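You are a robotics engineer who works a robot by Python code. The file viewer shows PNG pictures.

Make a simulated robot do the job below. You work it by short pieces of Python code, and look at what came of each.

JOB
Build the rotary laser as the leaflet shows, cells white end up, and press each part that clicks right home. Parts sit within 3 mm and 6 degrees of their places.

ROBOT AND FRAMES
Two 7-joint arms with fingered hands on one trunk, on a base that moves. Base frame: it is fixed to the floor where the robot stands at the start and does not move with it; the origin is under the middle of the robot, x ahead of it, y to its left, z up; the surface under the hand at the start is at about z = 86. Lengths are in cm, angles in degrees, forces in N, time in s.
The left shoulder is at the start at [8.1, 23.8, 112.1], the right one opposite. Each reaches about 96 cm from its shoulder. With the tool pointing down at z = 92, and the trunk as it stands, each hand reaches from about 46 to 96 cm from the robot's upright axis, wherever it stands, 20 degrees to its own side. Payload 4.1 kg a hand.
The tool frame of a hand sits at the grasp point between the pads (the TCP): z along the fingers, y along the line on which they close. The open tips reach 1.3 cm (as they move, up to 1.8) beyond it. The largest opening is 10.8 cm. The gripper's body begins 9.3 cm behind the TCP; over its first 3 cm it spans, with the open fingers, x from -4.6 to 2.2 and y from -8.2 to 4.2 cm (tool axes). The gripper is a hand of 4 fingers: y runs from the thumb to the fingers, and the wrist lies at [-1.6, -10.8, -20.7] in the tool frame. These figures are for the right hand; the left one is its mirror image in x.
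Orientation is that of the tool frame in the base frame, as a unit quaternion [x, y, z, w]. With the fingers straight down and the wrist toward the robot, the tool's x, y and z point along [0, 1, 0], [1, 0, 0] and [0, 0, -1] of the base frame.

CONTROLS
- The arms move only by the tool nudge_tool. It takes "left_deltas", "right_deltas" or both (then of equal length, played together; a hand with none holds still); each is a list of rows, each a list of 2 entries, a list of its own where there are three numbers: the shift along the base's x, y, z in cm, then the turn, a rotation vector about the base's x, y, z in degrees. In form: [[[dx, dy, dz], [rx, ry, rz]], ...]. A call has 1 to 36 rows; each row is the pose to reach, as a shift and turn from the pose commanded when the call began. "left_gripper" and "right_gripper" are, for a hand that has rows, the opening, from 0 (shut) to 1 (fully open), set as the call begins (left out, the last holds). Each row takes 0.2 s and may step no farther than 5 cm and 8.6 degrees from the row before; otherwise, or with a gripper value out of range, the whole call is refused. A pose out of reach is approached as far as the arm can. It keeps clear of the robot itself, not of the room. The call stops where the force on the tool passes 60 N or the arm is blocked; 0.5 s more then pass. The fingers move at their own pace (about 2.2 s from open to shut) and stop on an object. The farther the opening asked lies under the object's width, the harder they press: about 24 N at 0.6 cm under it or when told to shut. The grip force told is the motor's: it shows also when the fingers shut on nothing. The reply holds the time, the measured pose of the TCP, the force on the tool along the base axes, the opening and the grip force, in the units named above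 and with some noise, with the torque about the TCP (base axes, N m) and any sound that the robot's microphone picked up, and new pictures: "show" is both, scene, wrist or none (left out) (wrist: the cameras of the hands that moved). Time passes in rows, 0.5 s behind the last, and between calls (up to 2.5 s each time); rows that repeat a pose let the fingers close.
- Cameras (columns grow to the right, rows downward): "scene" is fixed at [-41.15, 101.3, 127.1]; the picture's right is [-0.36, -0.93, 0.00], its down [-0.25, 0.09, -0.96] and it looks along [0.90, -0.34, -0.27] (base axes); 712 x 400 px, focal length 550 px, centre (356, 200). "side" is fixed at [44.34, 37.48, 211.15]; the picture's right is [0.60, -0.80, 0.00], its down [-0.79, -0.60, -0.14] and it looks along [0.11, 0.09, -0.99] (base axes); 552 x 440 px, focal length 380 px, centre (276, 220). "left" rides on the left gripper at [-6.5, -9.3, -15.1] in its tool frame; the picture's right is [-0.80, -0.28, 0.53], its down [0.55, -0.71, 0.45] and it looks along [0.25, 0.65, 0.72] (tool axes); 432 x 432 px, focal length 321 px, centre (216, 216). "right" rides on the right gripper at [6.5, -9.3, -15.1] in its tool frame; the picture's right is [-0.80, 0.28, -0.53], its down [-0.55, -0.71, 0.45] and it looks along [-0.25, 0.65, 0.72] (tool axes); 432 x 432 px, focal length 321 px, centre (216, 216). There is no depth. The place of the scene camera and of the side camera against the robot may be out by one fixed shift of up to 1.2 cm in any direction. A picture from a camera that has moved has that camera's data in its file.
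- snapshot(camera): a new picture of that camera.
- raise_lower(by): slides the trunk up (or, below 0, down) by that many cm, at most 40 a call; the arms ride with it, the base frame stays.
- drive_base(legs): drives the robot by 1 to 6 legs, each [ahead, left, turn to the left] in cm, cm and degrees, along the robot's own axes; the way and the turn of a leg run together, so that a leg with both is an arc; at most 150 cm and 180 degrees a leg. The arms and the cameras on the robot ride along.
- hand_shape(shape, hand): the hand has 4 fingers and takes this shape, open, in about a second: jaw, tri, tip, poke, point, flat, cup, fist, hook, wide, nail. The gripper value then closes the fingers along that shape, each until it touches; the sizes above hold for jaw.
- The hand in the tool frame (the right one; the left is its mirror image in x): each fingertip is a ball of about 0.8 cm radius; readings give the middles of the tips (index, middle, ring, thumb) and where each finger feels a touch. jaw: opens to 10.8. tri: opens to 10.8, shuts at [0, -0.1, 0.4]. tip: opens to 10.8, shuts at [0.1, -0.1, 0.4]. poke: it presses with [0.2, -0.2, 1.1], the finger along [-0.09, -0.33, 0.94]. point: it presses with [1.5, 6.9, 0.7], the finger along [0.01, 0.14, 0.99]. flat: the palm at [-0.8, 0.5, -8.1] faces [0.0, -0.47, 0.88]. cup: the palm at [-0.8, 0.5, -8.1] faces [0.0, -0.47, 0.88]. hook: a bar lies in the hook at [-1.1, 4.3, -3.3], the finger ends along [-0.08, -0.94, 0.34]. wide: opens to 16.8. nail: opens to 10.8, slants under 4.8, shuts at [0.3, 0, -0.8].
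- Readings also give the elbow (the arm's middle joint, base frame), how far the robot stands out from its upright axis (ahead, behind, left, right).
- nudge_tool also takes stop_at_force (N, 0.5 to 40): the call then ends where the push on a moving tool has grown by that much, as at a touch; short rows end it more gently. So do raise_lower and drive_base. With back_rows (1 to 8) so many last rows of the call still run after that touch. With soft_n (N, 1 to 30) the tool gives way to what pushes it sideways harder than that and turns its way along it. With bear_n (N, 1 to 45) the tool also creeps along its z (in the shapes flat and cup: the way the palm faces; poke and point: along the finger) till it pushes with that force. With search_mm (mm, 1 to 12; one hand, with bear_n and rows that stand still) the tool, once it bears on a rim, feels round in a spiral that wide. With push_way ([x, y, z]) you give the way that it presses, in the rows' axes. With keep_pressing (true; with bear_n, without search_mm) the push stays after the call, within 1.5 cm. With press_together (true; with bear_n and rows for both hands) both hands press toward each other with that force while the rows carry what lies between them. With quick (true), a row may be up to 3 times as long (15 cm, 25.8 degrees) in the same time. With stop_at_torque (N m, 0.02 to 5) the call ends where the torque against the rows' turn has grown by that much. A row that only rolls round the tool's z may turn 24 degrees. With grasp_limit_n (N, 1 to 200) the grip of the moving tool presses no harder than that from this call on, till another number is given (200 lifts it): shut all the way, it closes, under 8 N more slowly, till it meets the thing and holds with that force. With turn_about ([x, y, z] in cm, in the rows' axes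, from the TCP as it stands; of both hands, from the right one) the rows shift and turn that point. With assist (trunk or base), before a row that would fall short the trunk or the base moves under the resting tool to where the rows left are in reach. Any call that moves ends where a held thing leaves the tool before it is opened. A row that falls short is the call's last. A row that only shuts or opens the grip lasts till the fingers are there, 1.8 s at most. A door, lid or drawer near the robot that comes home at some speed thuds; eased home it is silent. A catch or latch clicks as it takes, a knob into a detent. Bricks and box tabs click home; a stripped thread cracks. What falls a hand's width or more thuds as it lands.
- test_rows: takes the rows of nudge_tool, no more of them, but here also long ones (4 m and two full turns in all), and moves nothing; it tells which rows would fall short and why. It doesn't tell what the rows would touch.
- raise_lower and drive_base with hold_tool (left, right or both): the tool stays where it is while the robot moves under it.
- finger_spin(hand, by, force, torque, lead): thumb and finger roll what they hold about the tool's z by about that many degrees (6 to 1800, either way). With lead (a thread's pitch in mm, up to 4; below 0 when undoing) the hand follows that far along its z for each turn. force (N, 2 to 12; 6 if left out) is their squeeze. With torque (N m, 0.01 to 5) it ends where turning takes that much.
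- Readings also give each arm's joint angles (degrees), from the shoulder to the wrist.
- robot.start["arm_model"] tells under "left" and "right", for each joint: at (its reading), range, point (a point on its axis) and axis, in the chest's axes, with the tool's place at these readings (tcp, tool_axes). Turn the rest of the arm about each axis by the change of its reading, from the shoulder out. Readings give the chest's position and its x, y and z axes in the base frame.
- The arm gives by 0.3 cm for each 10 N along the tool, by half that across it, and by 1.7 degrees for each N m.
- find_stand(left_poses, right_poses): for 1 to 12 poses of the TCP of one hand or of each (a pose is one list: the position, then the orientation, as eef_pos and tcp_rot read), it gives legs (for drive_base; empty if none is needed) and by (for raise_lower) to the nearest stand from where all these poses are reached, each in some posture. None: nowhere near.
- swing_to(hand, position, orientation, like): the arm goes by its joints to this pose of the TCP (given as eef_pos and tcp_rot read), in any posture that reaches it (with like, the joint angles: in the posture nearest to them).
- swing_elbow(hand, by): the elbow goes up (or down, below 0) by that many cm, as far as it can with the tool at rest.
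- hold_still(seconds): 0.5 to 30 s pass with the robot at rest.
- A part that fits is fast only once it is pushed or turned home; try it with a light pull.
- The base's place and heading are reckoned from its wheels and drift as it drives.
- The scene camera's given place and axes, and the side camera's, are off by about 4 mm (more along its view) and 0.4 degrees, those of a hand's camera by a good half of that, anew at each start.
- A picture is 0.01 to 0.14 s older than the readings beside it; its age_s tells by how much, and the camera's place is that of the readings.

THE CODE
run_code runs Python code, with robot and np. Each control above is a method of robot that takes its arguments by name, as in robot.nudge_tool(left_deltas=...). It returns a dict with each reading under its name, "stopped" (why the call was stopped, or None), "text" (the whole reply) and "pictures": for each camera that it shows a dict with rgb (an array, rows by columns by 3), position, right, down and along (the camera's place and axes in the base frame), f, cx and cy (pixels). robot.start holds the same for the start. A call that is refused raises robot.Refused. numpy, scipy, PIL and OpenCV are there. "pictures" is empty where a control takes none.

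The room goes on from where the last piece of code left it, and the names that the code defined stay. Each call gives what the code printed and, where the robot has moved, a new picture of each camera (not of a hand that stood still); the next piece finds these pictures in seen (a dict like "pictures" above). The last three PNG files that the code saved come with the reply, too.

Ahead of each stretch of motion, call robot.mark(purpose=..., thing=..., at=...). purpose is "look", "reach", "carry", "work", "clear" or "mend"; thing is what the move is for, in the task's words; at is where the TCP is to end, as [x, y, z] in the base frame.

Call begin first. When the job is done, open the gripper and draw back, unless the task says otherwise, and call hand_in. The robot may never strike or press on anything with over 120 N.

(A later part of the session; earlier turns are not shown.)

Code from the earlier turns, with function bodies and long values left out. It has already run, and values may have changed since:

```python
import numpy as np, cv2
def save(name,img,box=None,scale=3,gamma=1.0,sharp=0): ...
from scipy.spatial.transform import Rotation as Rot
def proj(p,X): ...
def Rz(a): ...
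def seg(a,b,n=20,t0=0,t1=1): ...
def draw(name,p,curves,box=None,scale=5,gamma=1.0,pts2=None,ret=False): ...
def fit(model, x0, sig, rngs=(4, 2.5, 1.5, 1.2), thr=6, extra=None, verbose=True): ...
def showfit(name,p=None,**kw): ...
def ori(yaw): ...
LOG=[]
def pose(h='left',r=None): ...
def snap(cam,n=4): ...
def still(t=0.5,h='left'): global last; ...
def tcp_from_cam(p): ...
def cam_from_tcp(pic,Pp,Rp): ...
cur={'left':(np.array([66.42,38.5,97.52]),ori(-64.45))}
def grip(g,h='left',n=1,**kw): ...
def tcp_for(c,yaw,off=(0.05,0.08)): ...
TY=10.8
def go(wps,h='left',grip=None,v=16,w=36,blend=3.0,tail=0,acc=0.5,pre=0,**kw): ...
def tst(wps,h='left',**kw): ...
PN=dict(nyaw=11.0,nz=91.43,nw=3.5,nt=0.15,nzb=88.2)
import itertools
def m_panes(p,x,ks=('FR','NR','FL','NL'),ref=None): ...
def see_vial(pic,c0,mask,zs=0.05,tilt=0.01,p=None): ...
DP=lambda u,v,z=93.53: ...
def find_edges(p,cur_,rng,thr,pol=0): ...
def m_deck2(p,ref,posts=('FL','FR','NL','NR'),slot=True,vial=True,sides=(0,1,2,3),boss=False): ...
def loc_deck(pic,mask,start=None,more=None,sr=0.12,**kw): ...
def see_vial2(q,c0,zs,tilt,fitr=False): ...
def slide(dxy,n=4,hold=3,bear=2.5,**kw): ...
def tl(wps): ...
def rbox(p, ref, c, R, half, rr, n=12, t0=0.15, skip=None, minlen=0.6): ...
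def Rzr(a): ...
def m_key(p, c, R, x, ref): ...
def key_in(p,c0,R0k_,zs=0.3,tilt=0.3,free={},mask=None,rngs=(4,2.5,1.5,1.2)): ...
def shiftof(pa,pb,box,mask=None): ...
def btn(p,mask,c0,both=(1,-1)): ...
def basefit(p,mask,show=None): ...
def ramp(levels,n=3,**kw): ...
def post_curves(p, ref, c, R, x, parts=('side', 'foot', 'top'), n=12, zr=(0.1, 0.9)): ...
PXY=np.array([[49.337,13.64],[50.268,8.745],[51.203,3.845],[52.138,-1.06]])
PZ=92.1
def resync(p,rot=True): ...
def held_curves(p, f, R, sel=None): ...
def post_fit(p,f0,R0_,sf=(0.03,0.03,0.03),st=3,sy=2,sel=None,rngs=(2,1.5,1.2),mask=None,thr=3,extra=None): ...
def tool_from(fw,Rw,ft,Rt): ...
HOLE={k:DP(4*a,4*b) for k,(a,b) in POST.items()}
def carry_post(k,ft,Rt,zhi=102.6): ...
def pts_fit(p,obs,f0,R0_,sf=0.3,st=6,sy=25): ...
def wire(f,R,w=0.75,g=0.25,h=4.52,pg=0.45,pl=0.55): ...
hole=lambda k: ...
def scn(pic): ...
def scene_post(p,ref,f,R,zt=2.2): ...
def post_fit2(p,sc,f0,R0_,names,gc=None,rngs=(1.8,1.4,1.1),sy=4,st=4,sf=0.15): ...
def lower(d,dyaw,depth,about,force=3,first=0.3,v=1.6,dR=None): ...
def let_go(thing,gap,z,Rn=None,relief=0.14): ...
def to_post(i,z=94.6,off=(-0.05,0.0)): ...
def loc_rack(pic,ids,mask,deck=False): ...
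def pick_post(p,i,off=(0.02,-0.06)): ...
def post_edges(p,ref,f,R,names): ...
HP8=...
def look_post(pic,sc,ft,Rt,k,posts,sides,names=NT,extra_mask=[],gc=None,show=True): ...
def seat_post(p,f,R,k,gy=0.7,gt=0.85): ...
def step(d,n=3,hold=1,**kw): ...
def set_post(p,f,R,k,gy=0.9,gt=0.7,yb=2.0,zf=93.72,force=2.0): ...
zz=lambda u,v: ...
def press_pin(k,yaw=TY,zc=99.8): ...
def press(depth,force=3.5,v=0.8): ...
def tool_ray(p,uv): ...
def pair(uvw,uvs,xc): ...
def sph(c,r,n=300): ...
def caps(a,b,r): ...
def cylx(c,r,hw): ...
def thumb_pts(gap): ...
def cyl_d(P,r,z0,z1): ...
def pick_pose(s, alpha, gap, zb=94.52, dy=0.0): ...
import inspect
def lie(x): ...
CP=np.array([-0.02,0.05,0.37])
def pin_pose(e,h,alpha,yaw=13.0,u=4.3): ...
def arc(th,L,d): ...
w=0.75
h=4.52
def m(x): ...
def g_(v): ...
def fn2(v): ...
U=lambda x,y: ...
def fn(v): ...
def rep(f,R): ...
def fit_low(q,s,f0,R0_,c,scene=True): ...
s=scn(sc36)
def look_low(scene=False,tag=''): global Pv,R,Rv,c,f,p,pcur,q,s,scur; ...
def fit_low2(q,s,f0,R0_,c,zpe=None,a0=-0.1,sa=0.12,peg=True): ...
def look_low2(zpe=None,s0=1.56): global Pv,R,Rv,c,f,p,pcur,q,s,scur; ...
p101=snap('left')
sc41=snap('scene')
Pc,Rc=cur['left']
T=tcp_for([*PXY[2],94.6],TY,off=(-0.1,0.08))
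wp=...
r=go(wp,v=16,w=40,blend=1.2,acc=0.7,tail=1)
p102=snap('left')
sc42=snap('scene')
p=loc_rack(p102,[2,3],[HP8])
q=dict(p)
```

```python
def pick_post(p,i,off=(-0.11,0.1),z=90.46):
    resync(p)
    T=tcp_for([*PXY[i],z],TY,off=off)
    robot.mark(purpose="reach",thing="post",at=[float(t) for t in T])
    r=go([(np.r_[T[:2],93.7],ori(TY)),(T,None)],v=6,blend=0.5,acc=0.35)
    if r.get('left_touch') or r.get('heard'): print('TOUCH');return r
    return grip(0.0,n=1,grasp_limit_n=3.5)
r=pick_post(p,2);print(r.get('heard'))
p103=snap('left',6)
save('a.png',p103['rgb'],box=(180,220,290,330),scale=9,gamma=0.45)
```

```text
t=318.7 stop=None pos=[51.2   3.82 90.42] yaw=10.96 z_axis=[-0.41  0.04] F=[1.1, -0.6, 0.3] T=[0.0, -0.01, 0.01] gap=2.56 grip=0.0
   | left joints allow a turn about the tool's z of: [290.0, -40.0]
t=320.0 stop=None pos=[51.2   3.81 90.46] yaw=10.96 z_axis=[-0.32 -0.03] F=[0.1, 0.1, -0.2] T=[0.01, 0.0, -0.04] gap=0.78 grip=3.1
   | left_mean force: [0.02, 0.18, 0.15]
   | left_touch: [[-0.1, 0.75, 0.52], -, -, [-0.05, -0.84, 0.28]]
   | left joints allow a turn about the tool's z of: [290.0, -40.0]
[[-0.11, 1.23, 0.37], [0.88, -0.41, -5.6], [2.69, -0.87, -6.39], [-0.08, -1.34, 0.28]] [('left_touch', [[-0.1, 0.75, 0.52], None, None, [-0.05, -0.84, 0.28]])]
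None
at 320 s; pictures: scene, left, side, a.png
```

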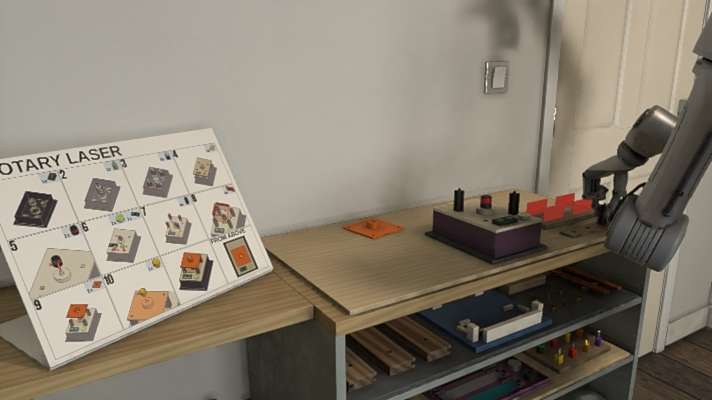

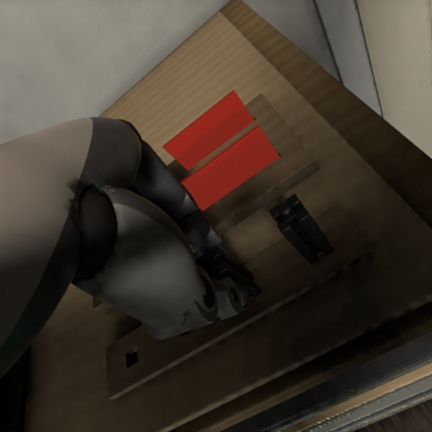

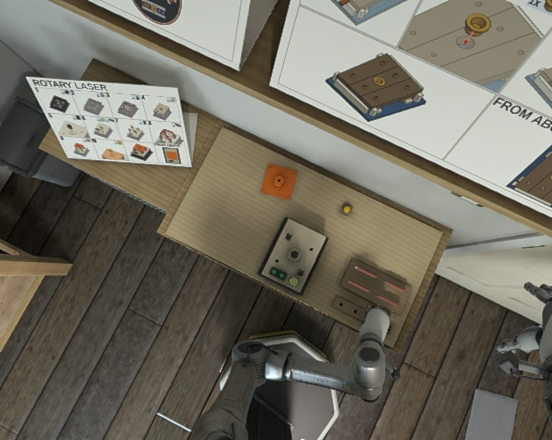

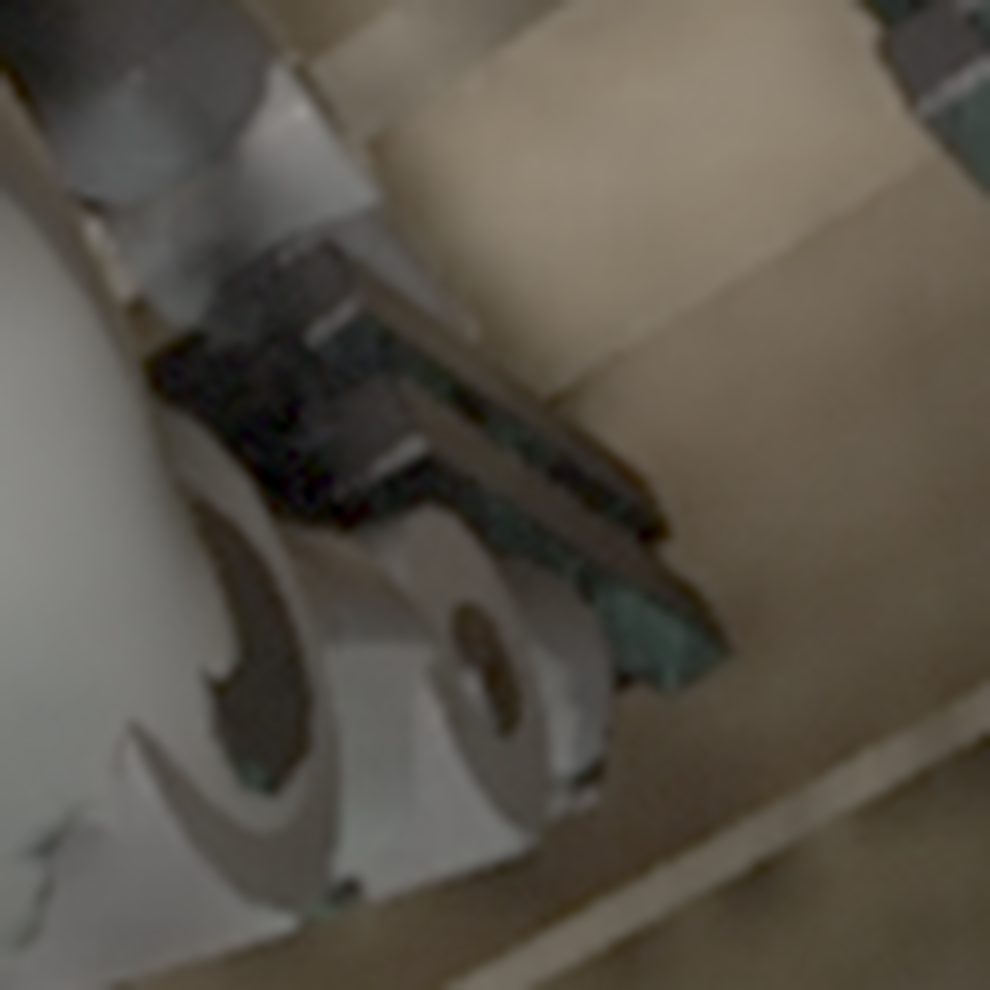

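```python
for r_ in LOG[-48:]:
    print(round(r_['t'],1),np.round(r_['left_eef_pos'],2),'F',r_['left_force'],'gap',r_['left_finger_gap'],'g',r_['left_grip_force'],r_['left_shape'],r_['left_fingertips'][0],r_['left_fingertips'][3],r_.get('left_touch'),r_.get('heard'))
```

```text
226.9 [52.61 34.84 95.55] F [0.9, 0.7, 0.0] gap 4.89 g 0.0 tri [-0.9, 3.14, 0.35] [0.32, -3.16, 0.29] None None
228.0 [52.7  34.68 94.93] F [0.4, 0.0, 0.2] gap 4.89 g 0.1 tri [-0.9, 3.29, 0.41] [0.32, -3.16, 0.29] [None, [1.43, 3.0, 1.39], None, None] None
229.9 [52.72 34.67 94.88] F [2.7, 0.2, -0.3] gap 2.86 g 21.7 tri [-1.02, 1.92, 0.38] [0.21, -2.7, 0.3] [[-0.81, 1.45, 0.36], [0.78, 1.45, 0.37], None, [0.02, -2.22, 0.19]] None
231.0 [52.6  34.84 94.74] F [1.8, 0.8, 10.2] gap 2.86 g 21.6 tri [-0.84, 1.86, 0.4] [0.15, -2.71, 0.18] [[-0.88, 1.58, 0.63], [0.62, 1.41, 0.41], None, [0.02, -2.25, 0.34]] snap
232.7 [52.47 34.83 94.87] F [1.5, -0.3, -5.6] gap 2.82 g 22.1 tri [-1.0, 1.88, 0.38] [0.14, -2.72, 0.34] [[-0.76, 1.32, 0.35], [0.69, 1.39, 0.43], None, [-0.07, -2.23, 0.31]] None
235.9 [52.57 34.85 99.36] F [-0.3, 0.2, -0.4] gap 4.35 g 0.1 tri [-0.89, 2.93, 0.46] [0.21, -3.02, 0.24] None None
240.0 [49.33 13.72 94.81] F [0.6, 0.1, -0.1] gap 3.05 g 0.1 tri [-0.95, 2.28, 0.52] [0.15, -2.36, 0.29] None None
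241.5 [49.48 13.37 91.48] F [0.2, 0.0, -0.5] gap 3.05 g 0.1 tri [-0.95, 2.28, 0.52] [0.15, -2.36, 0.29] None None
242.8 [49.46 13.37 91.44] F [-0.2, -0.1, 0.5] gap 1.14 g 7.9 tri [-0.89, 0.87, 0.4] [-0.01, -1.38, 0.3] [[-0.82, 0.45, 0.4], [0.76, 0.38, 0.41], None, [0.02, -0.83, 0.25]] None
244.1 [49.36 13.5  92.76] F [-0.6, -0.6, 0.3] gap 1.15 g 8.3 tri [-0.91, 0.92, 0.38] [-0.06, -1.41, 0.18] [[-0.8, 0.44, 0.45], [0.85, 0.41, 0.36], None, [-0.03, -0.94, 0.06]] None
248.7 [56.04 39.76 98.56] F [0.1, -0.5, -0.5] gap 0.61 g 11.5 tri [-0.89, 0.61, 0.34] [-0.09, -1.3, 0.23] [[-0.51, 0.44, 0.45], [0.81, 0.4, 0.48], None, [0.09, -0.59, 0.12]] None
251.0 [55.77 39.52 98.48] F [-0.1, 0.3, 0.3] gap 0.56 g 11.9 tri [-0.93, 0.48, 0.37] [-0.09, -1.3, 0.23] [[-0.61, 0.37, 0.37], [0.74, 0.38, 0.45], None, [0.14, -0.65, 0.13]] None
253.1 [55.6  39.64 97.43] F [0.3, 0.5, 1.7] gap 0.65 g 11.7 tri [-0.94, 0.62, 0.3] [-0.09, -1.3, 0.23] [[-0.44, 0.4, 0.29], [0.8, 0.35, 0.45], None, [0.14, -0.65, 0.09]] None
254.2 [55.82 39.49 97.26] F [0.2, -0.5, 3.5] gap 0.76 g 11.5 tri [-0.94, 0.62, 0.3] [-0.11, -1.1, 0.21] [[-0.48, 0.45, 0.21], [0.83, 0.36, 0.42], None, [0.11, -0.78, 0.04]] snap
255.7 [55.82 39.69 97.42] F [-0.1, -1.9, -2.6] gap 0.61 g 12.1 tri [-1.0, 0.61, 0.36] [-0.11, -1.1, 0.21] [[-0.53, 0.54, 0.43], [0.79, 0.45, 0.45], None, [0.05, -0.61, -0.01]] None
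257.4 [ 55.75  39.51 100.83] F [-0.4, 0.8, -0.6] gap 3.07 g 0.0 tri [-0.98, 2.13, 0.47] [0.07, -2.22, 0.36] None pop
261.7 [50.57  8.68 94.52] F [0.1, 0.1, 0.3] gap 2.71 g 0.2 tip [0.03, 2.1, 0.47] [0.16, -2.25, 0.25] None None
263.0 [50.53  8.66 91.43] F [-0.1, 0.0, -0.8] gap 2.7 g 0.0 tip [0.03, 2.1, 0.47] [0.16, -2.25, 0.25] None None
264.5 [50.54  8.69 91.44] F [0.1, -0.3, 0.0] gap 0.96 g 8.3 tip [-0.21, 0.82, 0.3] [-0.09, -1.13, 0.15] [[-0.25, 0.4, 0.28], None, None, [-0.09, -0.55, 0.1]] None
265.8 [50.58  8.71 92.61] F [-0.4, -0.2, -0.2] gap 0.5 g 12.2 tip [-0.14, 0.8, 0.39] [-0.13, -1.06, 0.25] [[-0.13, 0.38, 0.26], None, None, [-0.1, -0.61, 0.19]] None
269.5 [49.44 30.34 98.6 ] F [-0.1, 0.2, 0.3] gap 0.54 g 12.0 tip [-0.28, 0.8, 0.38] [-0.13, -1.06, 0.25] [[-0.23, 0.31, 0.3], None, None, [-0.15, -0.47, 0.22]] None
271.6 [49.3  30.59 97.37] F [1.9, -0.7, -0.5] gap 0.57 g 12.1 tip [-0.28, 0.8, 0.38] [-0.13, -1.06, 0.25] [[-0.19, 0.47, 0.3], None, None, [-0.16, -0.55, 0.23]] snap
272.9 [49.35 30.6  97.39] F [-1.2, 0.9, -2.3] gap 0.57 g 12.0 tip [-0.24, 0.77, 0.42] [-0.13, -1.06, 0.25] [[-0.17, 0.44, 0.24], None, None, [-0.08, -0.72, 0.16]] None
274.2 [49.46 30.58 97.42] F [0.0, -0.2, 3.1] gap 0.4 g 3.6 tip [-0.09, 0.82, 0.38] [0.05, -1.2, 0.33] [[-0.18, 0.56, 0.22], None, None, [-0.06, -0.55, 0.15]] pop
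275.3 [49.3  30.5  97.92] F [0.2, -0.6, -0.5] gap 0.58 g 2.8 tip [-0.09, 0.82, 0.38] [0.05, -1.2, 0.33] [[-0.11, 0.5, 0.23], None, None, [-0.15, -0.57, 0.11]] None
276.7 [49.43 30.32 97.64] F [-0.4, -0.6, 0.2] gap 0.58 g 3.2 tip [-0.09, 0.82, 0.38] [0.05, -1.2, 0.33] [[-0.11, 0.48, 0.1], None, None, [-0.11, -0.61, 0.1]] None
278.4 [49.43 30.31 97.66] F [0.1, 0.3, 0.9] gap 1.37 g 0.0 tip [-0.06, 1.53, 0.53] [-0.01, -1.44, 0.33] [[0.12, 1.13, -0.1], None, None, None] None
285.0 [49.34 29.55 97.53] F [-0.1, 0.6, -0.2] gap 1.41 g 0.1 tip [-0.15, 1.29, 0.36] [0.01, -1.65, 0.32] [[0.06, 0.96, 0.3], None, None, [0.03, -0.76, 0.36]] None
285.9 [49.46 29.8  97.54] F [-0.6, -0.1, -0.4] gap 2.21 g 0.0 tip [0.04, 1.86, 0.36] [0.07, -1.93, 0.36] None None
287.8 [47.69 29.75 99.97] F [-1.3, 0.2, -0.1] gap 2.21 g 0.0 tip [0.04, 1.86, 0.36] [0.07, -1.93, 0.36] None None
289.4 [47.7  29.84 99.76] F [0.9, -0.2, 1.4] gap 2.19 g 0.0 tip [0.03, 1.87, 0.38] [0.07, -1.93, 0.36] [[-0.06, 1.96, 1.14], None, None, None] snap
291.7 [56.3  38.05 96.97] F [0.0, 0.5, 0.5] gap 2.15 g 0.2 tip [-0.06, 1.82, 0.4] [0.07, -1.93, 0.36] None None
293.2 [56.3  38.07 94.82] F [0.6, 0.4, 0.1] gap 2.15 g 0.0 tip [-0.06, 1.82, 0.4] [0.07, -1.93, 0.36] None None
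294.3 [56.3  38.07 94.83] F [-0.5, 0.1, -0.4] gap 1.38 g 3.4 tip [-0.07, 1.5, 0.41] [0.02, -1.4, 0.32] [[-0.2, 0.9, 0.44], None, None, [0.01, -0.74, 0.35]] None
296.4 [55.21 44.45 95.54] F [0.0, 0.3, -0.9] gap 1.25 g 3.7 tip [-0.05, 1.33, 0.49] [0.02, -1.4, 0.32] [[0.01, 0.93, 0.38], None, None, [0.0, -0.66, 0.28]] None
298.5 [55.24 44.47 93.04] F [-0.7, 0.5, -0.4] gap 1.25 g 3.6 tip [-0.08, 1.41, 0.34] [0.02, -1.4, 0.32] [[-0.01, 0.75, 0.39], None, None, [-0.04, -0.78, 0.27]] None
300.1 [55.27 43.77 91.83] F [-0.4, 0.5, 1.1] gap 1.25 g 3.4 tip [-0.08, 1.41, 0.34] [0.02, -1.4, 0.32] [[0.02, 0.8, 0.33], None, None, [-0.02, -0.73, 0.27]] None
302.9 [55.59 39.6  96.48] F [-0.6, 0.0, 0.2] gap 1.22 g 3.9 tip [-0.08, 1.41, 0.34] [-0.06, -1.59, 0.28] [[0.11, 0.8, 0.44], None, None, [-0.04, -0.79, 0.3]] None
304.3 [55.55 40.04 96.03] F [-1.0, -0.1, 0.5] gap 1.22 g 3.8 tip [-0.08, 1.41, 0.34] [-0.06, -1.59, 0.28] [[0.07, 0.79, 0.46], None, None, [0.06, -0.84, 0.29]] None
305.8 [55.55 39.99 95.84] F [-0.4, 0.3, 1.4] gap 1.21 g 3.0 tip [-0.08, 1.41, 0.34] [-0.06, -1.59, 0.28] [[-0.04, 0.8, 0.49], None, None, [-0.06, -0.83, 0.27]] None
307.1 [55.54 40.03 95.82] F [-0.8, 0.6, 1.0] gap 1.21 g 3.5 tip [-0.08, 1.41, 0.34] [-0.06, -1.59, 0.28] [[-0.06, 0.78, 0.37], None, None, [-0.02, -0.71, 0.3]] None
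307.8 [55.6  40.11 96.  ] F [-0.4, 0.3, -0.1] gap 1.21 g 3.6 tip [-0.08, 1.41, 0.34] [-0.06, -1.59, 0.28] [[-0.03, 0.83, 0.47], None, None, [0.04, -0.79, 0.31]] None
309.1 [55.5  40.04 95.51] F [0.9, -0.4, 0.1] gap 1.21 g 3.3 tip [-0.08, 1.41, 0.34] [-0.06, -1.59, 0.28] [[-0.02, 0.82, 0.31], None, None, [0.0, -0.77, 0.29]] None
310.9 [55.7  40.04 95.29] F [0.2, -0.1, 1.9] gap 1.21 g 3.0 tip [-0.15, 1.38, 0.44] [-0.06, -1.59, 0.28] [[0.01, 0.81, 0.43], None, None, [0.02, -0.78, 0.31]] snap
312.6 [55.69 39.97 95.21] F [0.3, -0.2, 0.3] gap 2.58 g 0.1 tip [0.06, 2.21, 0.46] [0.03, -2.11, 0.4] None None
317.2 [51.23  3.94 94.47] F [-0.1, 0.0, 0.0] gap 2.56 g 0.0 tip [-0.03, 2.19, 0.45] [0.03, -2.11, 0.4] None None
318.7 [51.2   3.82 90.42] F [1.1, -0.6, 0.3] gap 2.56 g 0.0 tip [-0.03, 2.19, 0.45] [0.03, -2.11, 0.4] None None
320.0 [51.2   3.81 90.46] F [0.1, 0.1, -0.2] gap 0.78 g 3.1 tip [-0.11, 1.23, 0.37] [-0.08, -1.34, 0.28] [[-0.1, 0.75, 0.52], None, None, [-0.05, -0.84, 0.28]] None
at 320 s; pictures: none, as the robot has not moved
```

```python
r=still(0.5);print(r['left_fingertips'],r.get('left_touch'))
p=loc_rack(p103,[3],[HP8])
Pv,Rv=tcp_from_cam(p);q=dict(p);q.pop('mask',None)
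f0=np.r_[PXY[2],PZ-4.52]
draw('a.png',q,wire(f0,Rzr(TY)),box=(180,220,290,330),scale=9,gamma=0.45)
print(Rv.inv().apply(f0-Pv))
```

```text
t=320.5 stop=None pos=[51.2   3.81 90.46] yaw=10.96 z_axis=[-0.32 -0.03] F=[0.1, -0.4, 0.2] T=[0.0, 0.04, 0.04] gap=0.78 grip=3.1
   | left_mean force: [0.51, 0.25, 0.33]
   | left_touch: [[-0.14, 0.72, 0.48], -, -, [-0.06, -0.89, 0.25]]
[[-0.11, 1.23, 0.37], [0.86, -0.38, -5.82], [2.66, -0.69, -6.57], [-0.08, -1.34, 0.28]] [[-0.14, 0.72, 0.48], None, None, [-0.06, -0.89, 0.25]]
Kx=0.108(0.050) Ky=0.048(0.040) Kz=-0.145(0.037) Ka=0.044(0.107) Kb=0.057(0.128) Kc=0.052(0.136)
n 56 med|r| 0.09
[51.17  4.   90.31] yaw=11.01 zax=[-0.38  0.01] | [51.08  3.93 90.46] yaw=10.80 zax=[ 0. -0.]
a.png box (180, 220, 290, 330) scale 9
[-0.16  0.02  2.73]
at 321 s; pictures: scene, side, a.png
```

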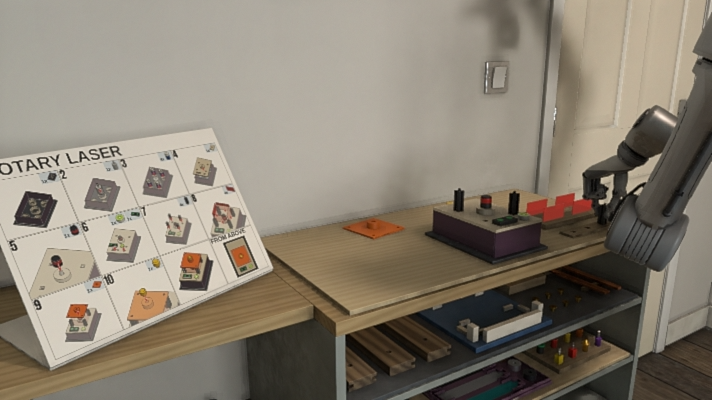

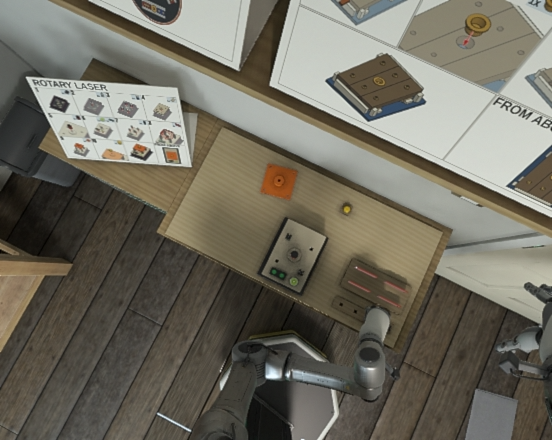

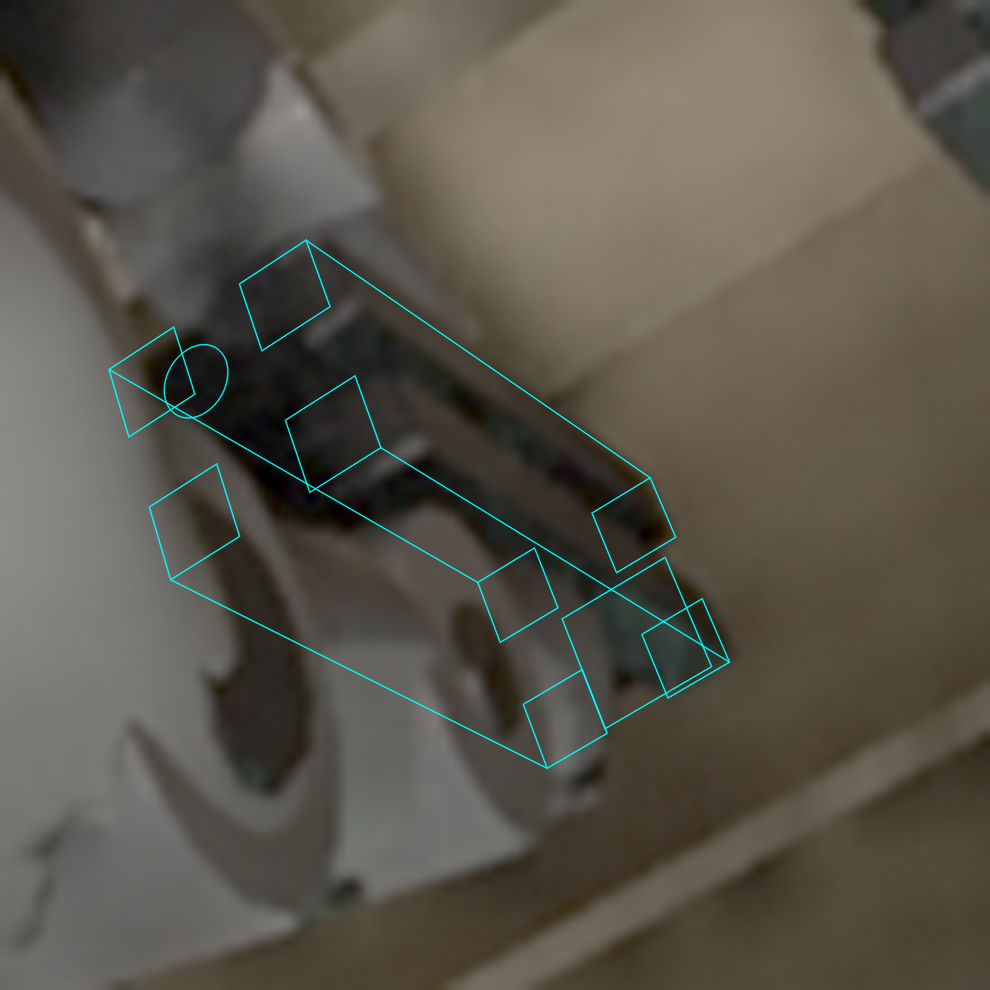

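```python
U=lambda x,y:np.array([180+x/9,220+y/9]);g=0.24
obs=[((-w,-w,h),U(428,440)),((g,-w,h),U(360,302)),((w,-w,h),U(330,238)),((-w,-w,0),U(732,653)),((g,-w,0),U(672,532)),((-w,-g,0),U(672,692))]
f,R=pts_fit(q,obs,f0,Rzr(TY),sf=0.08,st=5,sy=10)
def post_edges3(p,f,R,w=0.75,names=None):
    g,h=0.215,4.52;F=lambda a,b,z:f+R.apply([a,b,z]);V=lambda a,b,z0,z1,n=12:seg(F(a,b,z0),F(a,b,z1),n,0,1)
    C={'silL':lambda:V(w,-w,0.3,4.1,16),'g1':lambda:V(g,-w,0.3,3.6),'g2':lambda:V(-g,-w,0.4,3.6),'cor':lambda:V(-w+.015,-w+.015,0.4,3.8),
       'f1':lambda:seg(F(-w,-w,0),F(-w,-g,0),6,0.2,0.8),'f2':lambda:seg(F(-w,-w,0),F(-g,-w,0),6,0.2,0.8),'f3':lambda:seg(F(w,-w,0),F(g,-w,0),6,0.2,0.8),
       't1':lambda:seg(F(w,-w,h),F(w,-g,h),6,0.2,0.7),'t4':lambda:seg(F(w,w,h),F(w,g,h),6,0.2,0.7)}
    return [(p,C[k]()) for k in (names or C)]
draw('a.png',q,wire(f,R),box=(180,220,290,330),scale=9,gamma=0.45)
ft2=Rv.inv().apply(f-Pv);Rt2=Rv.inv()*R;c=Pv+Rv.apply(CP)
print('foot in tool',ft2,'up',Rt2.apply([0,0,57.3]),'a',Rt2.apply([57.3,0,0]),'pinch in post',R.inv().apply(c-f))
```

```text
[-0.2 -0.1  0.2  0.2  0.  -0.1  0.2 -0.1 -0.1  0.1 -0.   0. ]
a.png box (180, 220, 290, 330) scale 9
foot in tool [-0.16  0.03  2.72] up [ -2.55  -2.21 -57.2 ] a [ 3.61 57.14 -2.37] pinch in post [0.12 0.24 2.34]
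at 321 s; pictures: a.png
```

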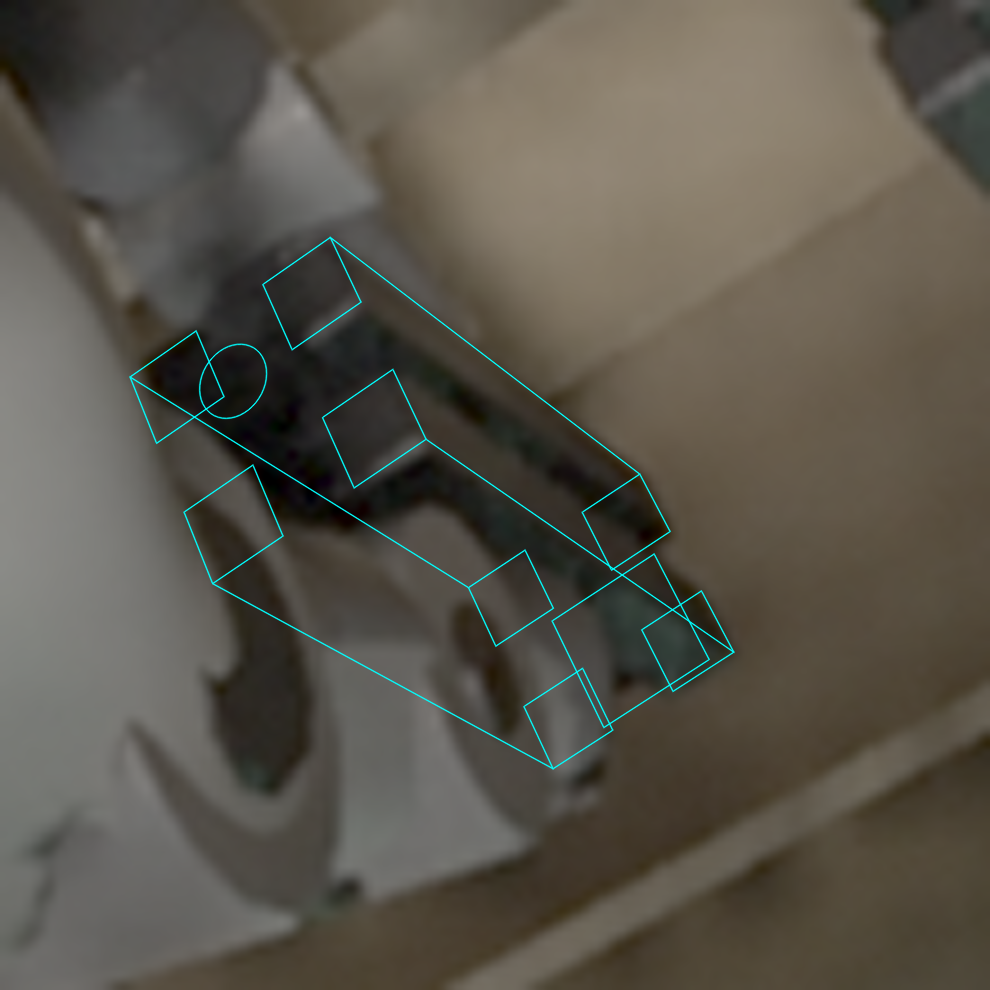

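```python
resync(p,rot=False)
def carry_post(k,ft,Rt,zhi,hov=0.95,via=None):
    Pc,Rc=cur['left'];Ph,Rh=tool_from(HOLE[k]+[0,0,hov],Rzr(TY),ft,Rt)
    up=Rc.apply(Rt.apply([0,0,1]))
    wp=[(Pc+up*1.0,None),(Pc+up*1.0+[0,0,2.5],None),((Pc[0]+0.2*(Ph[0]-Pc[0]),Pc[1]+0.2*(Ph[1]-Pc[1]),zhi-0.7),Rh)]+(via or [])+[((Ph[0],Ph[1]-0.6,zhi+0.3),None),(Ph+[0,0,1.0],None),(Ph,None)]
    tst(wp)
    robot.mark(purpose="carry",thing="post",at=[float(Ph[0]),float(Ph[1]),float(Ph[2]-hov)])
    r=go(wp[:1],v=3,acc=0.3)
    if abs(r['left_force'][2])>2.5 or r['stopped'] or r.get('heard'): print('CHECK');return r
    return go(wp[1:],v=14,w=20,blend=1.6,tail=1)
r=carry_post('FR',ft2,Rt2,99.6);print(r.get('heard'),r.get('left_touch'),r['left_fingertips'])
p104=snap('left',6);sc44=snap('scene',8)
save('a.png',p104['rgb'],box=(180,220,290,330),scale=9,gamma=0.45)
save('b.png',sc44['rgb'],box=(460,165,540,225),scale=13,gamma=0.6)
```

```text
11 every row is in reach
t=321.7 stop=None pos=[51.35  3.8  91.42] yaw=10.96 z_axis=[-0.32 -0.03] F=[0.0, -0.3, 0.1] T=[-0.03, -0.01, 0.01] gap=0.77 grip=3.3
   | left_touch: [[-0.06, 0.78, 0.5], -, -, [0.03, -0.81, 0.2]]
   | left joints allow a turn about the tool's z of: [290.0, -40.0]
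t=326.2 stop=None pos=[57.37 31.97 97.3 ] yaw=7.17 z_axis=[-1.69 -2.78] F=[0.2, -0.1, -0.5] T=[-0.01, 0.0, -0.02] gap=0.77 grip=2.8
   | left_touch: [[-0.06, 0.74, 0.51], -, -, [0.04, -0.93, 0.3]]
   | left joints allow a turn about the tool's z of: [230.0, -50.0]
None [[-0.06, 0.74, 0.51], None, None, [0.04, -0.93, 0.3]] [[-0.05, 1.26, 0.51], [0.86, -0.38, -5.82], [2.66, -0.69, -6.57], [-0.08, -1.34, 0.28]]
at 326 s; pictures: scene, left, side, a.png, b.png
```

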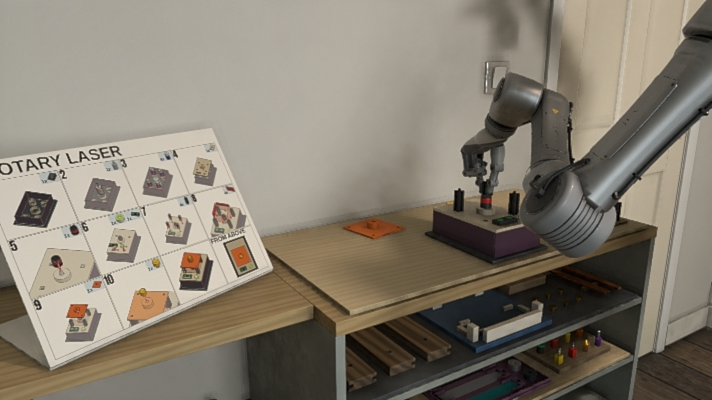

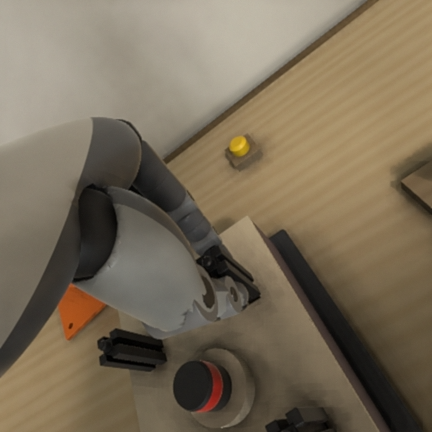

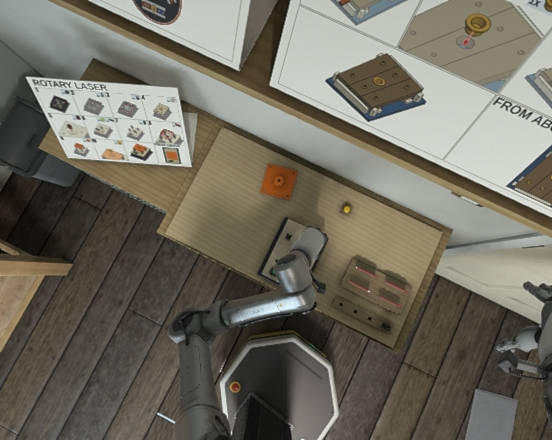

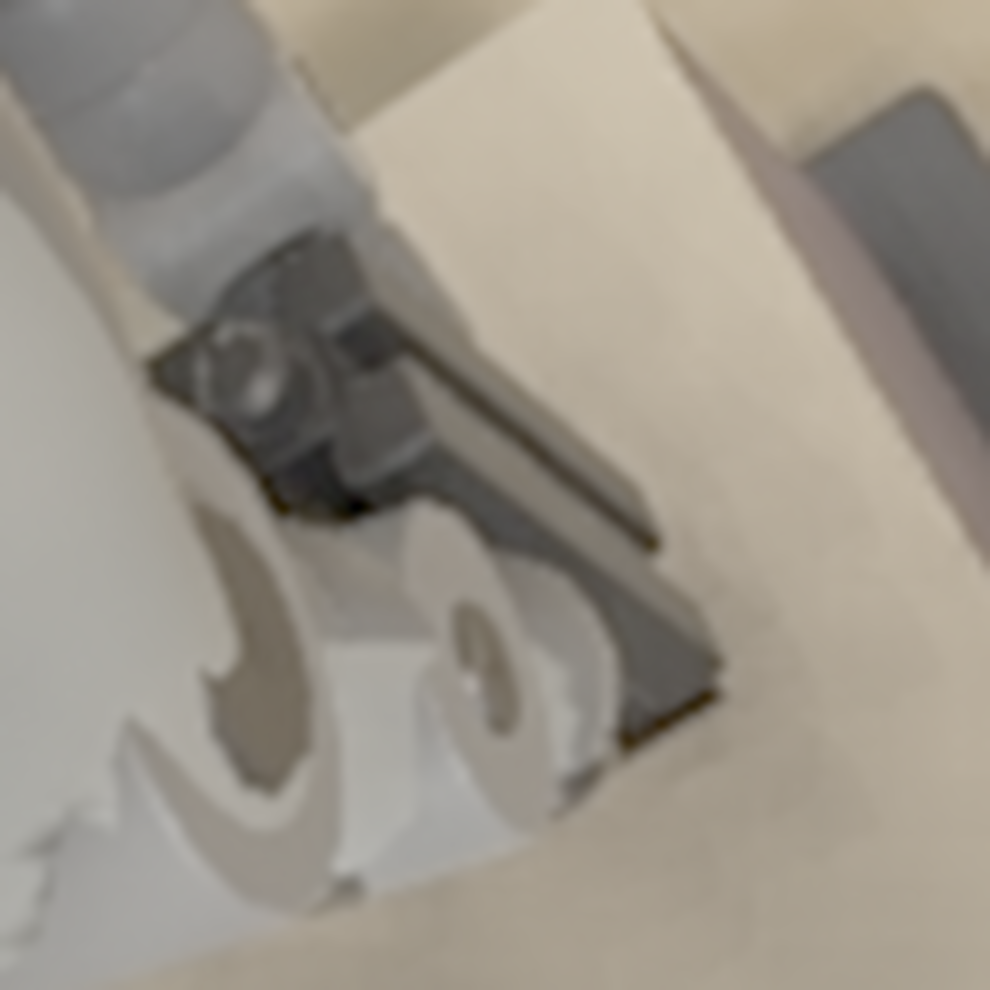

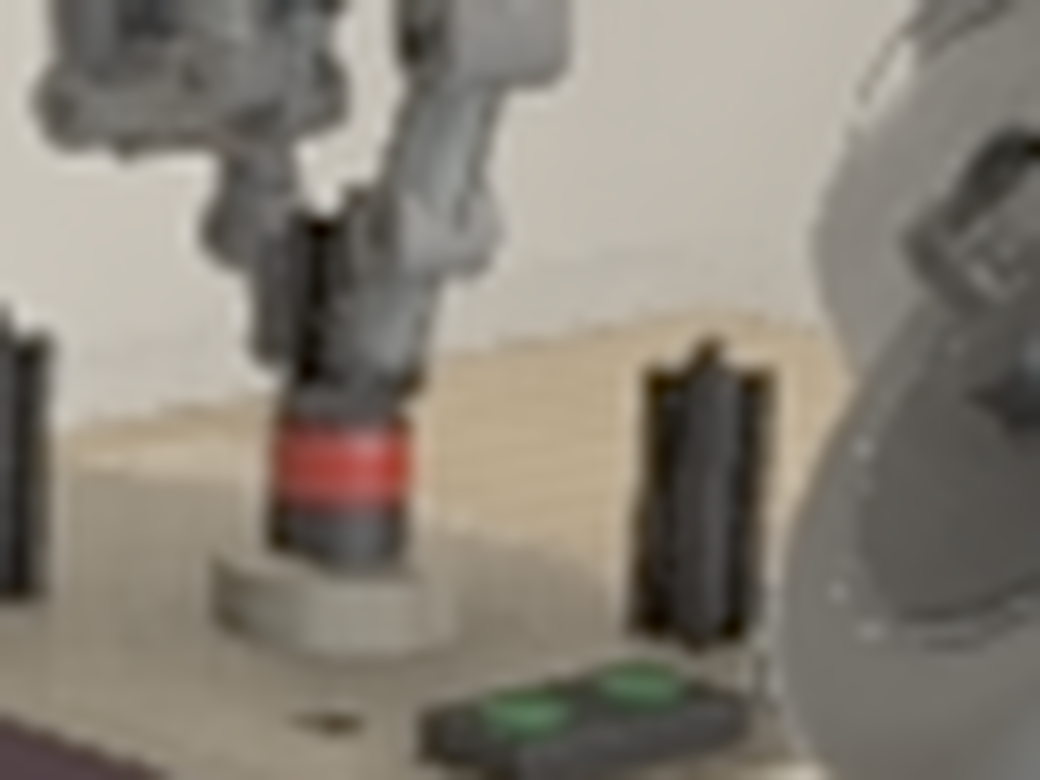

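```python
def m_seated(p,ref,ks,w=0.765):
    out=[]
    for k in ks:
        R_=Rzr(TY);f_=HOLE[k];cl=R_.inv().apply(ref['position']-f_)
        vis={(0,1):cl[0]>w,(0,-1):cl[0]<-w,(1,1):cl[1]>w,(1,-1):cl[1]<-w}
        for sa,sb in itertools.product((1,-1),(1,-1)):
            if vis[(0,sa)]!=vis[(1,sb)]: out.append((p,seg(f_+R_.apply([sa*w,sb*w,0.4]),f_+R_.apply([sa*w,sb*w,4.1]),12)))
    return out
PM2=[(190,240),(235,235),(268,290),(262,310),(205,310)]
def look3(k,ft,Rt,sides,seated,holes=(),zt=2.72,masks=(),scene=False,names=None):
    global p,q,f,R,Pv,Rv,c,s
    st=(cur['left'][0],pose()[1]);ref=cam_from_tcp(pcur,*st)
    p=loc_deck(pcur,[HP8,PM2]+list(masks),start=st,posts=holes,vial=False,slot=False,sides=sides,sr=0.25,boss=False,more=lambda p_:m_seated(p_,ref,seated))
    showfit('c.png',box=(70,180,432,432),scale=3.0,gamma=0.6)
    Pv,Rv=tcp_from_cam(p);q=dict(p);q.pop('mask',None);c=Pv+Rv.apply(CP);s=scn(scur)
    f0=Pv+Rv.apply(ft);R0_=Rv*Rt
    RR=lambda x:Rot.from_rotvec(np.radians([x['ra'],x['rb'],x['rc']]))*R0_;FF=lambda x:np.array([x['x'],x['y'],x['z']])
    def m(x): return post_edges3(q,FF(x),RR(x),w=0.765,names=names)+(scene_post(s,(f0,R0_),FF(x),RR(x),zt=1.2) if scene else [])
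    def ex(x): return np.array([(Rv.inv().apply(FF(x)-Pv)[2]-zt)/0.05])
    x=fit(m,dict(x=f0[0],y=f0[1],z=f0[2],ra=0,rb=0,rc=0),dict(x=0.15,y=0.15,z=0.15,ra=3,rb=3,rc=3),rngs=(1.8,1.4,1.1),thr=3,extra=ex)
    f,R=FF(x),RR(x)
    print('axis table',Rz(-TY)@R.apply([0,0,57.3]),'pinch in post',R.inv().apply(c-f),'a',Rz(-TY)@R.apply([57.3,0,0]),'peg end off',Rz(-TY)@(f-R.apply([0,0,0.58])-HOLE[k]))
    draw('a.png',q,wire(f,R)+[hole(k)],box=(185,235,275,320),scale=11,gamma=0.45,pts2=np.vstack([e_[0][e_[2]] for m_,e_ in zip(fit.M,fit.E) if m_[0] is q]))
    if scene:
        uv=proj(s,f[None])[0].astype(int);draw('b.png',s,wire(f,R)+[hole(k)],box=(uv[0]-17,uv[1]-28,uv[0]+18,uv[1]+10),scale=24,gamma=0.6)
    return Rv.inv().apply(f-Pv),Rv.inv()*R
pcur,scur=p104,sc44
ft3,Rt3=look3('FR',ft2,Rt2,(0,1,3),('FL',))
```

```text
Kx=-0.011(0.059) Ky=-0.139(0.051) Kz=0.149(0.059) Ka=-0.128(0.160) Kb=-0.037(0.158) Kc=-0.160(0.076)
n 53 med|r| 0.07
vision TCP [57.16 31.95 97.33] yaw=7.01 zax=[-1.66 -2.91]  | cur [57.14 32.15 97.19] yaw=7.17 zax=[-1.69 -2.78]
c.png box (70, 180, 432, 432) scale 3.0
x=57.072(0.024) y=31.734(0.016) z=94.623(0.048) ra=1.706(0.249) rb=1.180(0.333) rc=-0.597(0.371)
n 74 med|r| 0.1
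axis table [ 0.63 -1.76 57.27] pinch in post [0.13 0.23 2.33] a [57.29 -0.67 -0.65] peg end off [-0.06 -0.1   0.51]
a.png box (185, 235, 275, 320) scale 11
at 326 s; pictures: c.png, a.png
```

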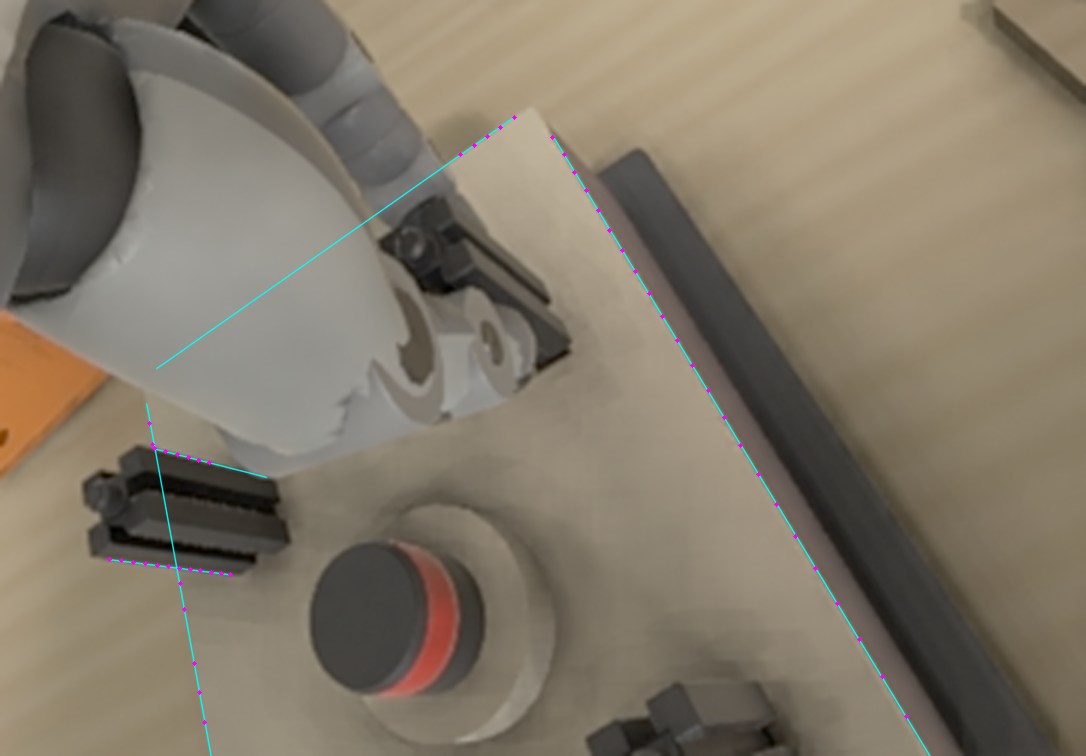

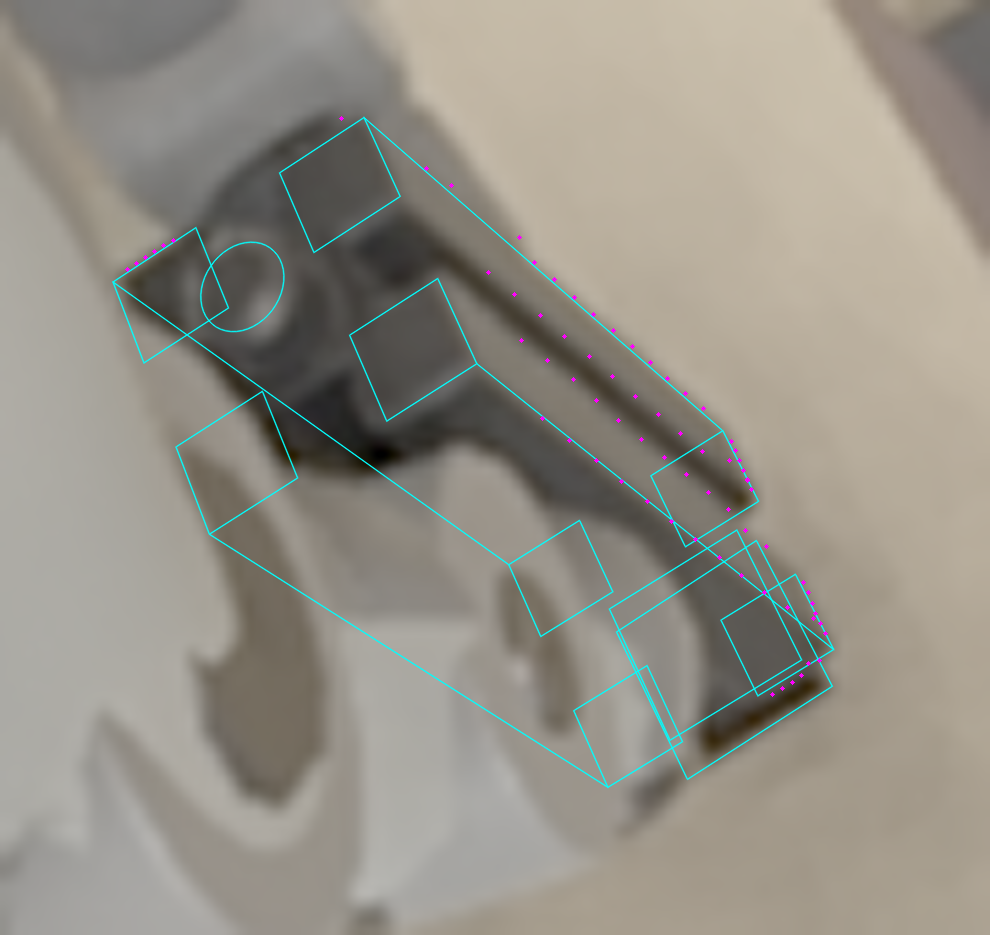

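```python
draw('b.png',s,wire(f,R)+wire(HOLE['NR'],Rzr(TY))+wire(HOLE['FL'],Rzr(TY)),box=(450,172,525,220),scale=15,gamma=0.6)
for zt in (2.72,2.9,3.05):
    _=look3('FR',ft3+np.array([0.36,0.52,1])*(zt-2.72),Rt3,(0,1,3),('FL',),zt=zt);print(zt,np.round(np.sqrt(np.mean(np.clip(np.concatenate(fit.rr),-0.6,0.6)**2)),3))
```

```text
b.png box (450, 172, 525, 220) scale 15
Kx=-0.011(0.059) Ky=-0.139(0.051) Kz=0.149(0.059) Ka=-0.128(0.160) Kb=-0.037(0.158) Kc=-0.160(0.076)
n 53 med|r| 0.07
vision TCP [57.16 31.95 97.33] yaw=7.01 zax=[-1.66 -2.91]  | cur [57.14 32.15 97.19] yaw=7.17 zax=[-1.69 -2.78]
c.png box (70, 180, 432, 432) scale 3.0
x=57.070(0.025) y=31.734(0.016) z=94.623(0.048) ra=0.037(0.247) rb=0.015(0.338) rc=-0.042(0.374)
n 73 med|r| 0.11
axis table [ 0.64 -1.8  57.27] pinch in post [0.13 0.23 2.33] a [57.29 -0.71 -0.66] peg end off [-0.07 -0.1   0.51]
a.png box (185, 235, 275, 320) scale 11
2.72 0.217
Kx=-0.011(0.059) Ky=-0.139(0.051) Kz=0.149(0.059) Ka=-0.128(0.160) Kb=-0.037(0.158) Kc=-0.160(0.076)
n 53 med|r| 0.07
vision TCP [57.16 31.95 97.33] yaw=7.01 zax=[-1.66 -2.91]  | cur [57.14 32.15 97.19] yaw=7.17 zax=[-1.69 -2.78]
c.png box (70, 180, 432, 432) scale 3.0
x=57.148(0.025) y=31.789(0.016) z=94.440(0.048) ra=-0.285(0.251) rb=0.597(0.352) rc=-0.261(0.380)
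n 73 med|r| 0.11
axis table [ 1.26 -1.59 57.26] pinch in post [0.02 0.19 2.51] a [57.28 -0.93 -1.29] peg end off [ 0.01 -0.06  0.33]
a.png box (185, 235, 275, 320) scale 11
2.9 0.225
Kx=-0.011(0.059) Ky=-0.139(0.051) Kz=0.149(0.059) Ka=-0.128(0.160) Kb=-0.037(0.158) Kc=-0.160(0.076)
n 53 med|r| 0.07
vision TCP [57.16 31.95 97.33] yaw=7.01 zax=[-1.66 -2.91]  | cur [57.14 32.15 97.19] yaw=7.17 zax=[-1.69 -2.78]
c.png box (70, 180, 432, 432) scale 3.0
x=57.214(0.026) y=31.834(0.017) z=94.288(0.048) ra=-0.577(0.258) rb=1.078(0.371) rc=-0.423(0.387)
n 73 med|r| 0.12
axis table [ 1.79 -1.4  57.25] pinch in post [-0.08  0.15  2.67] a [57.26 -1.1  -1.81] peg end off [ 0.08 -0.03  0.18]
a.png box (185, 235, 275, 320) scale 11
3.05 0.239
at 326 s; pictures: b.png, c.png, a.png
```

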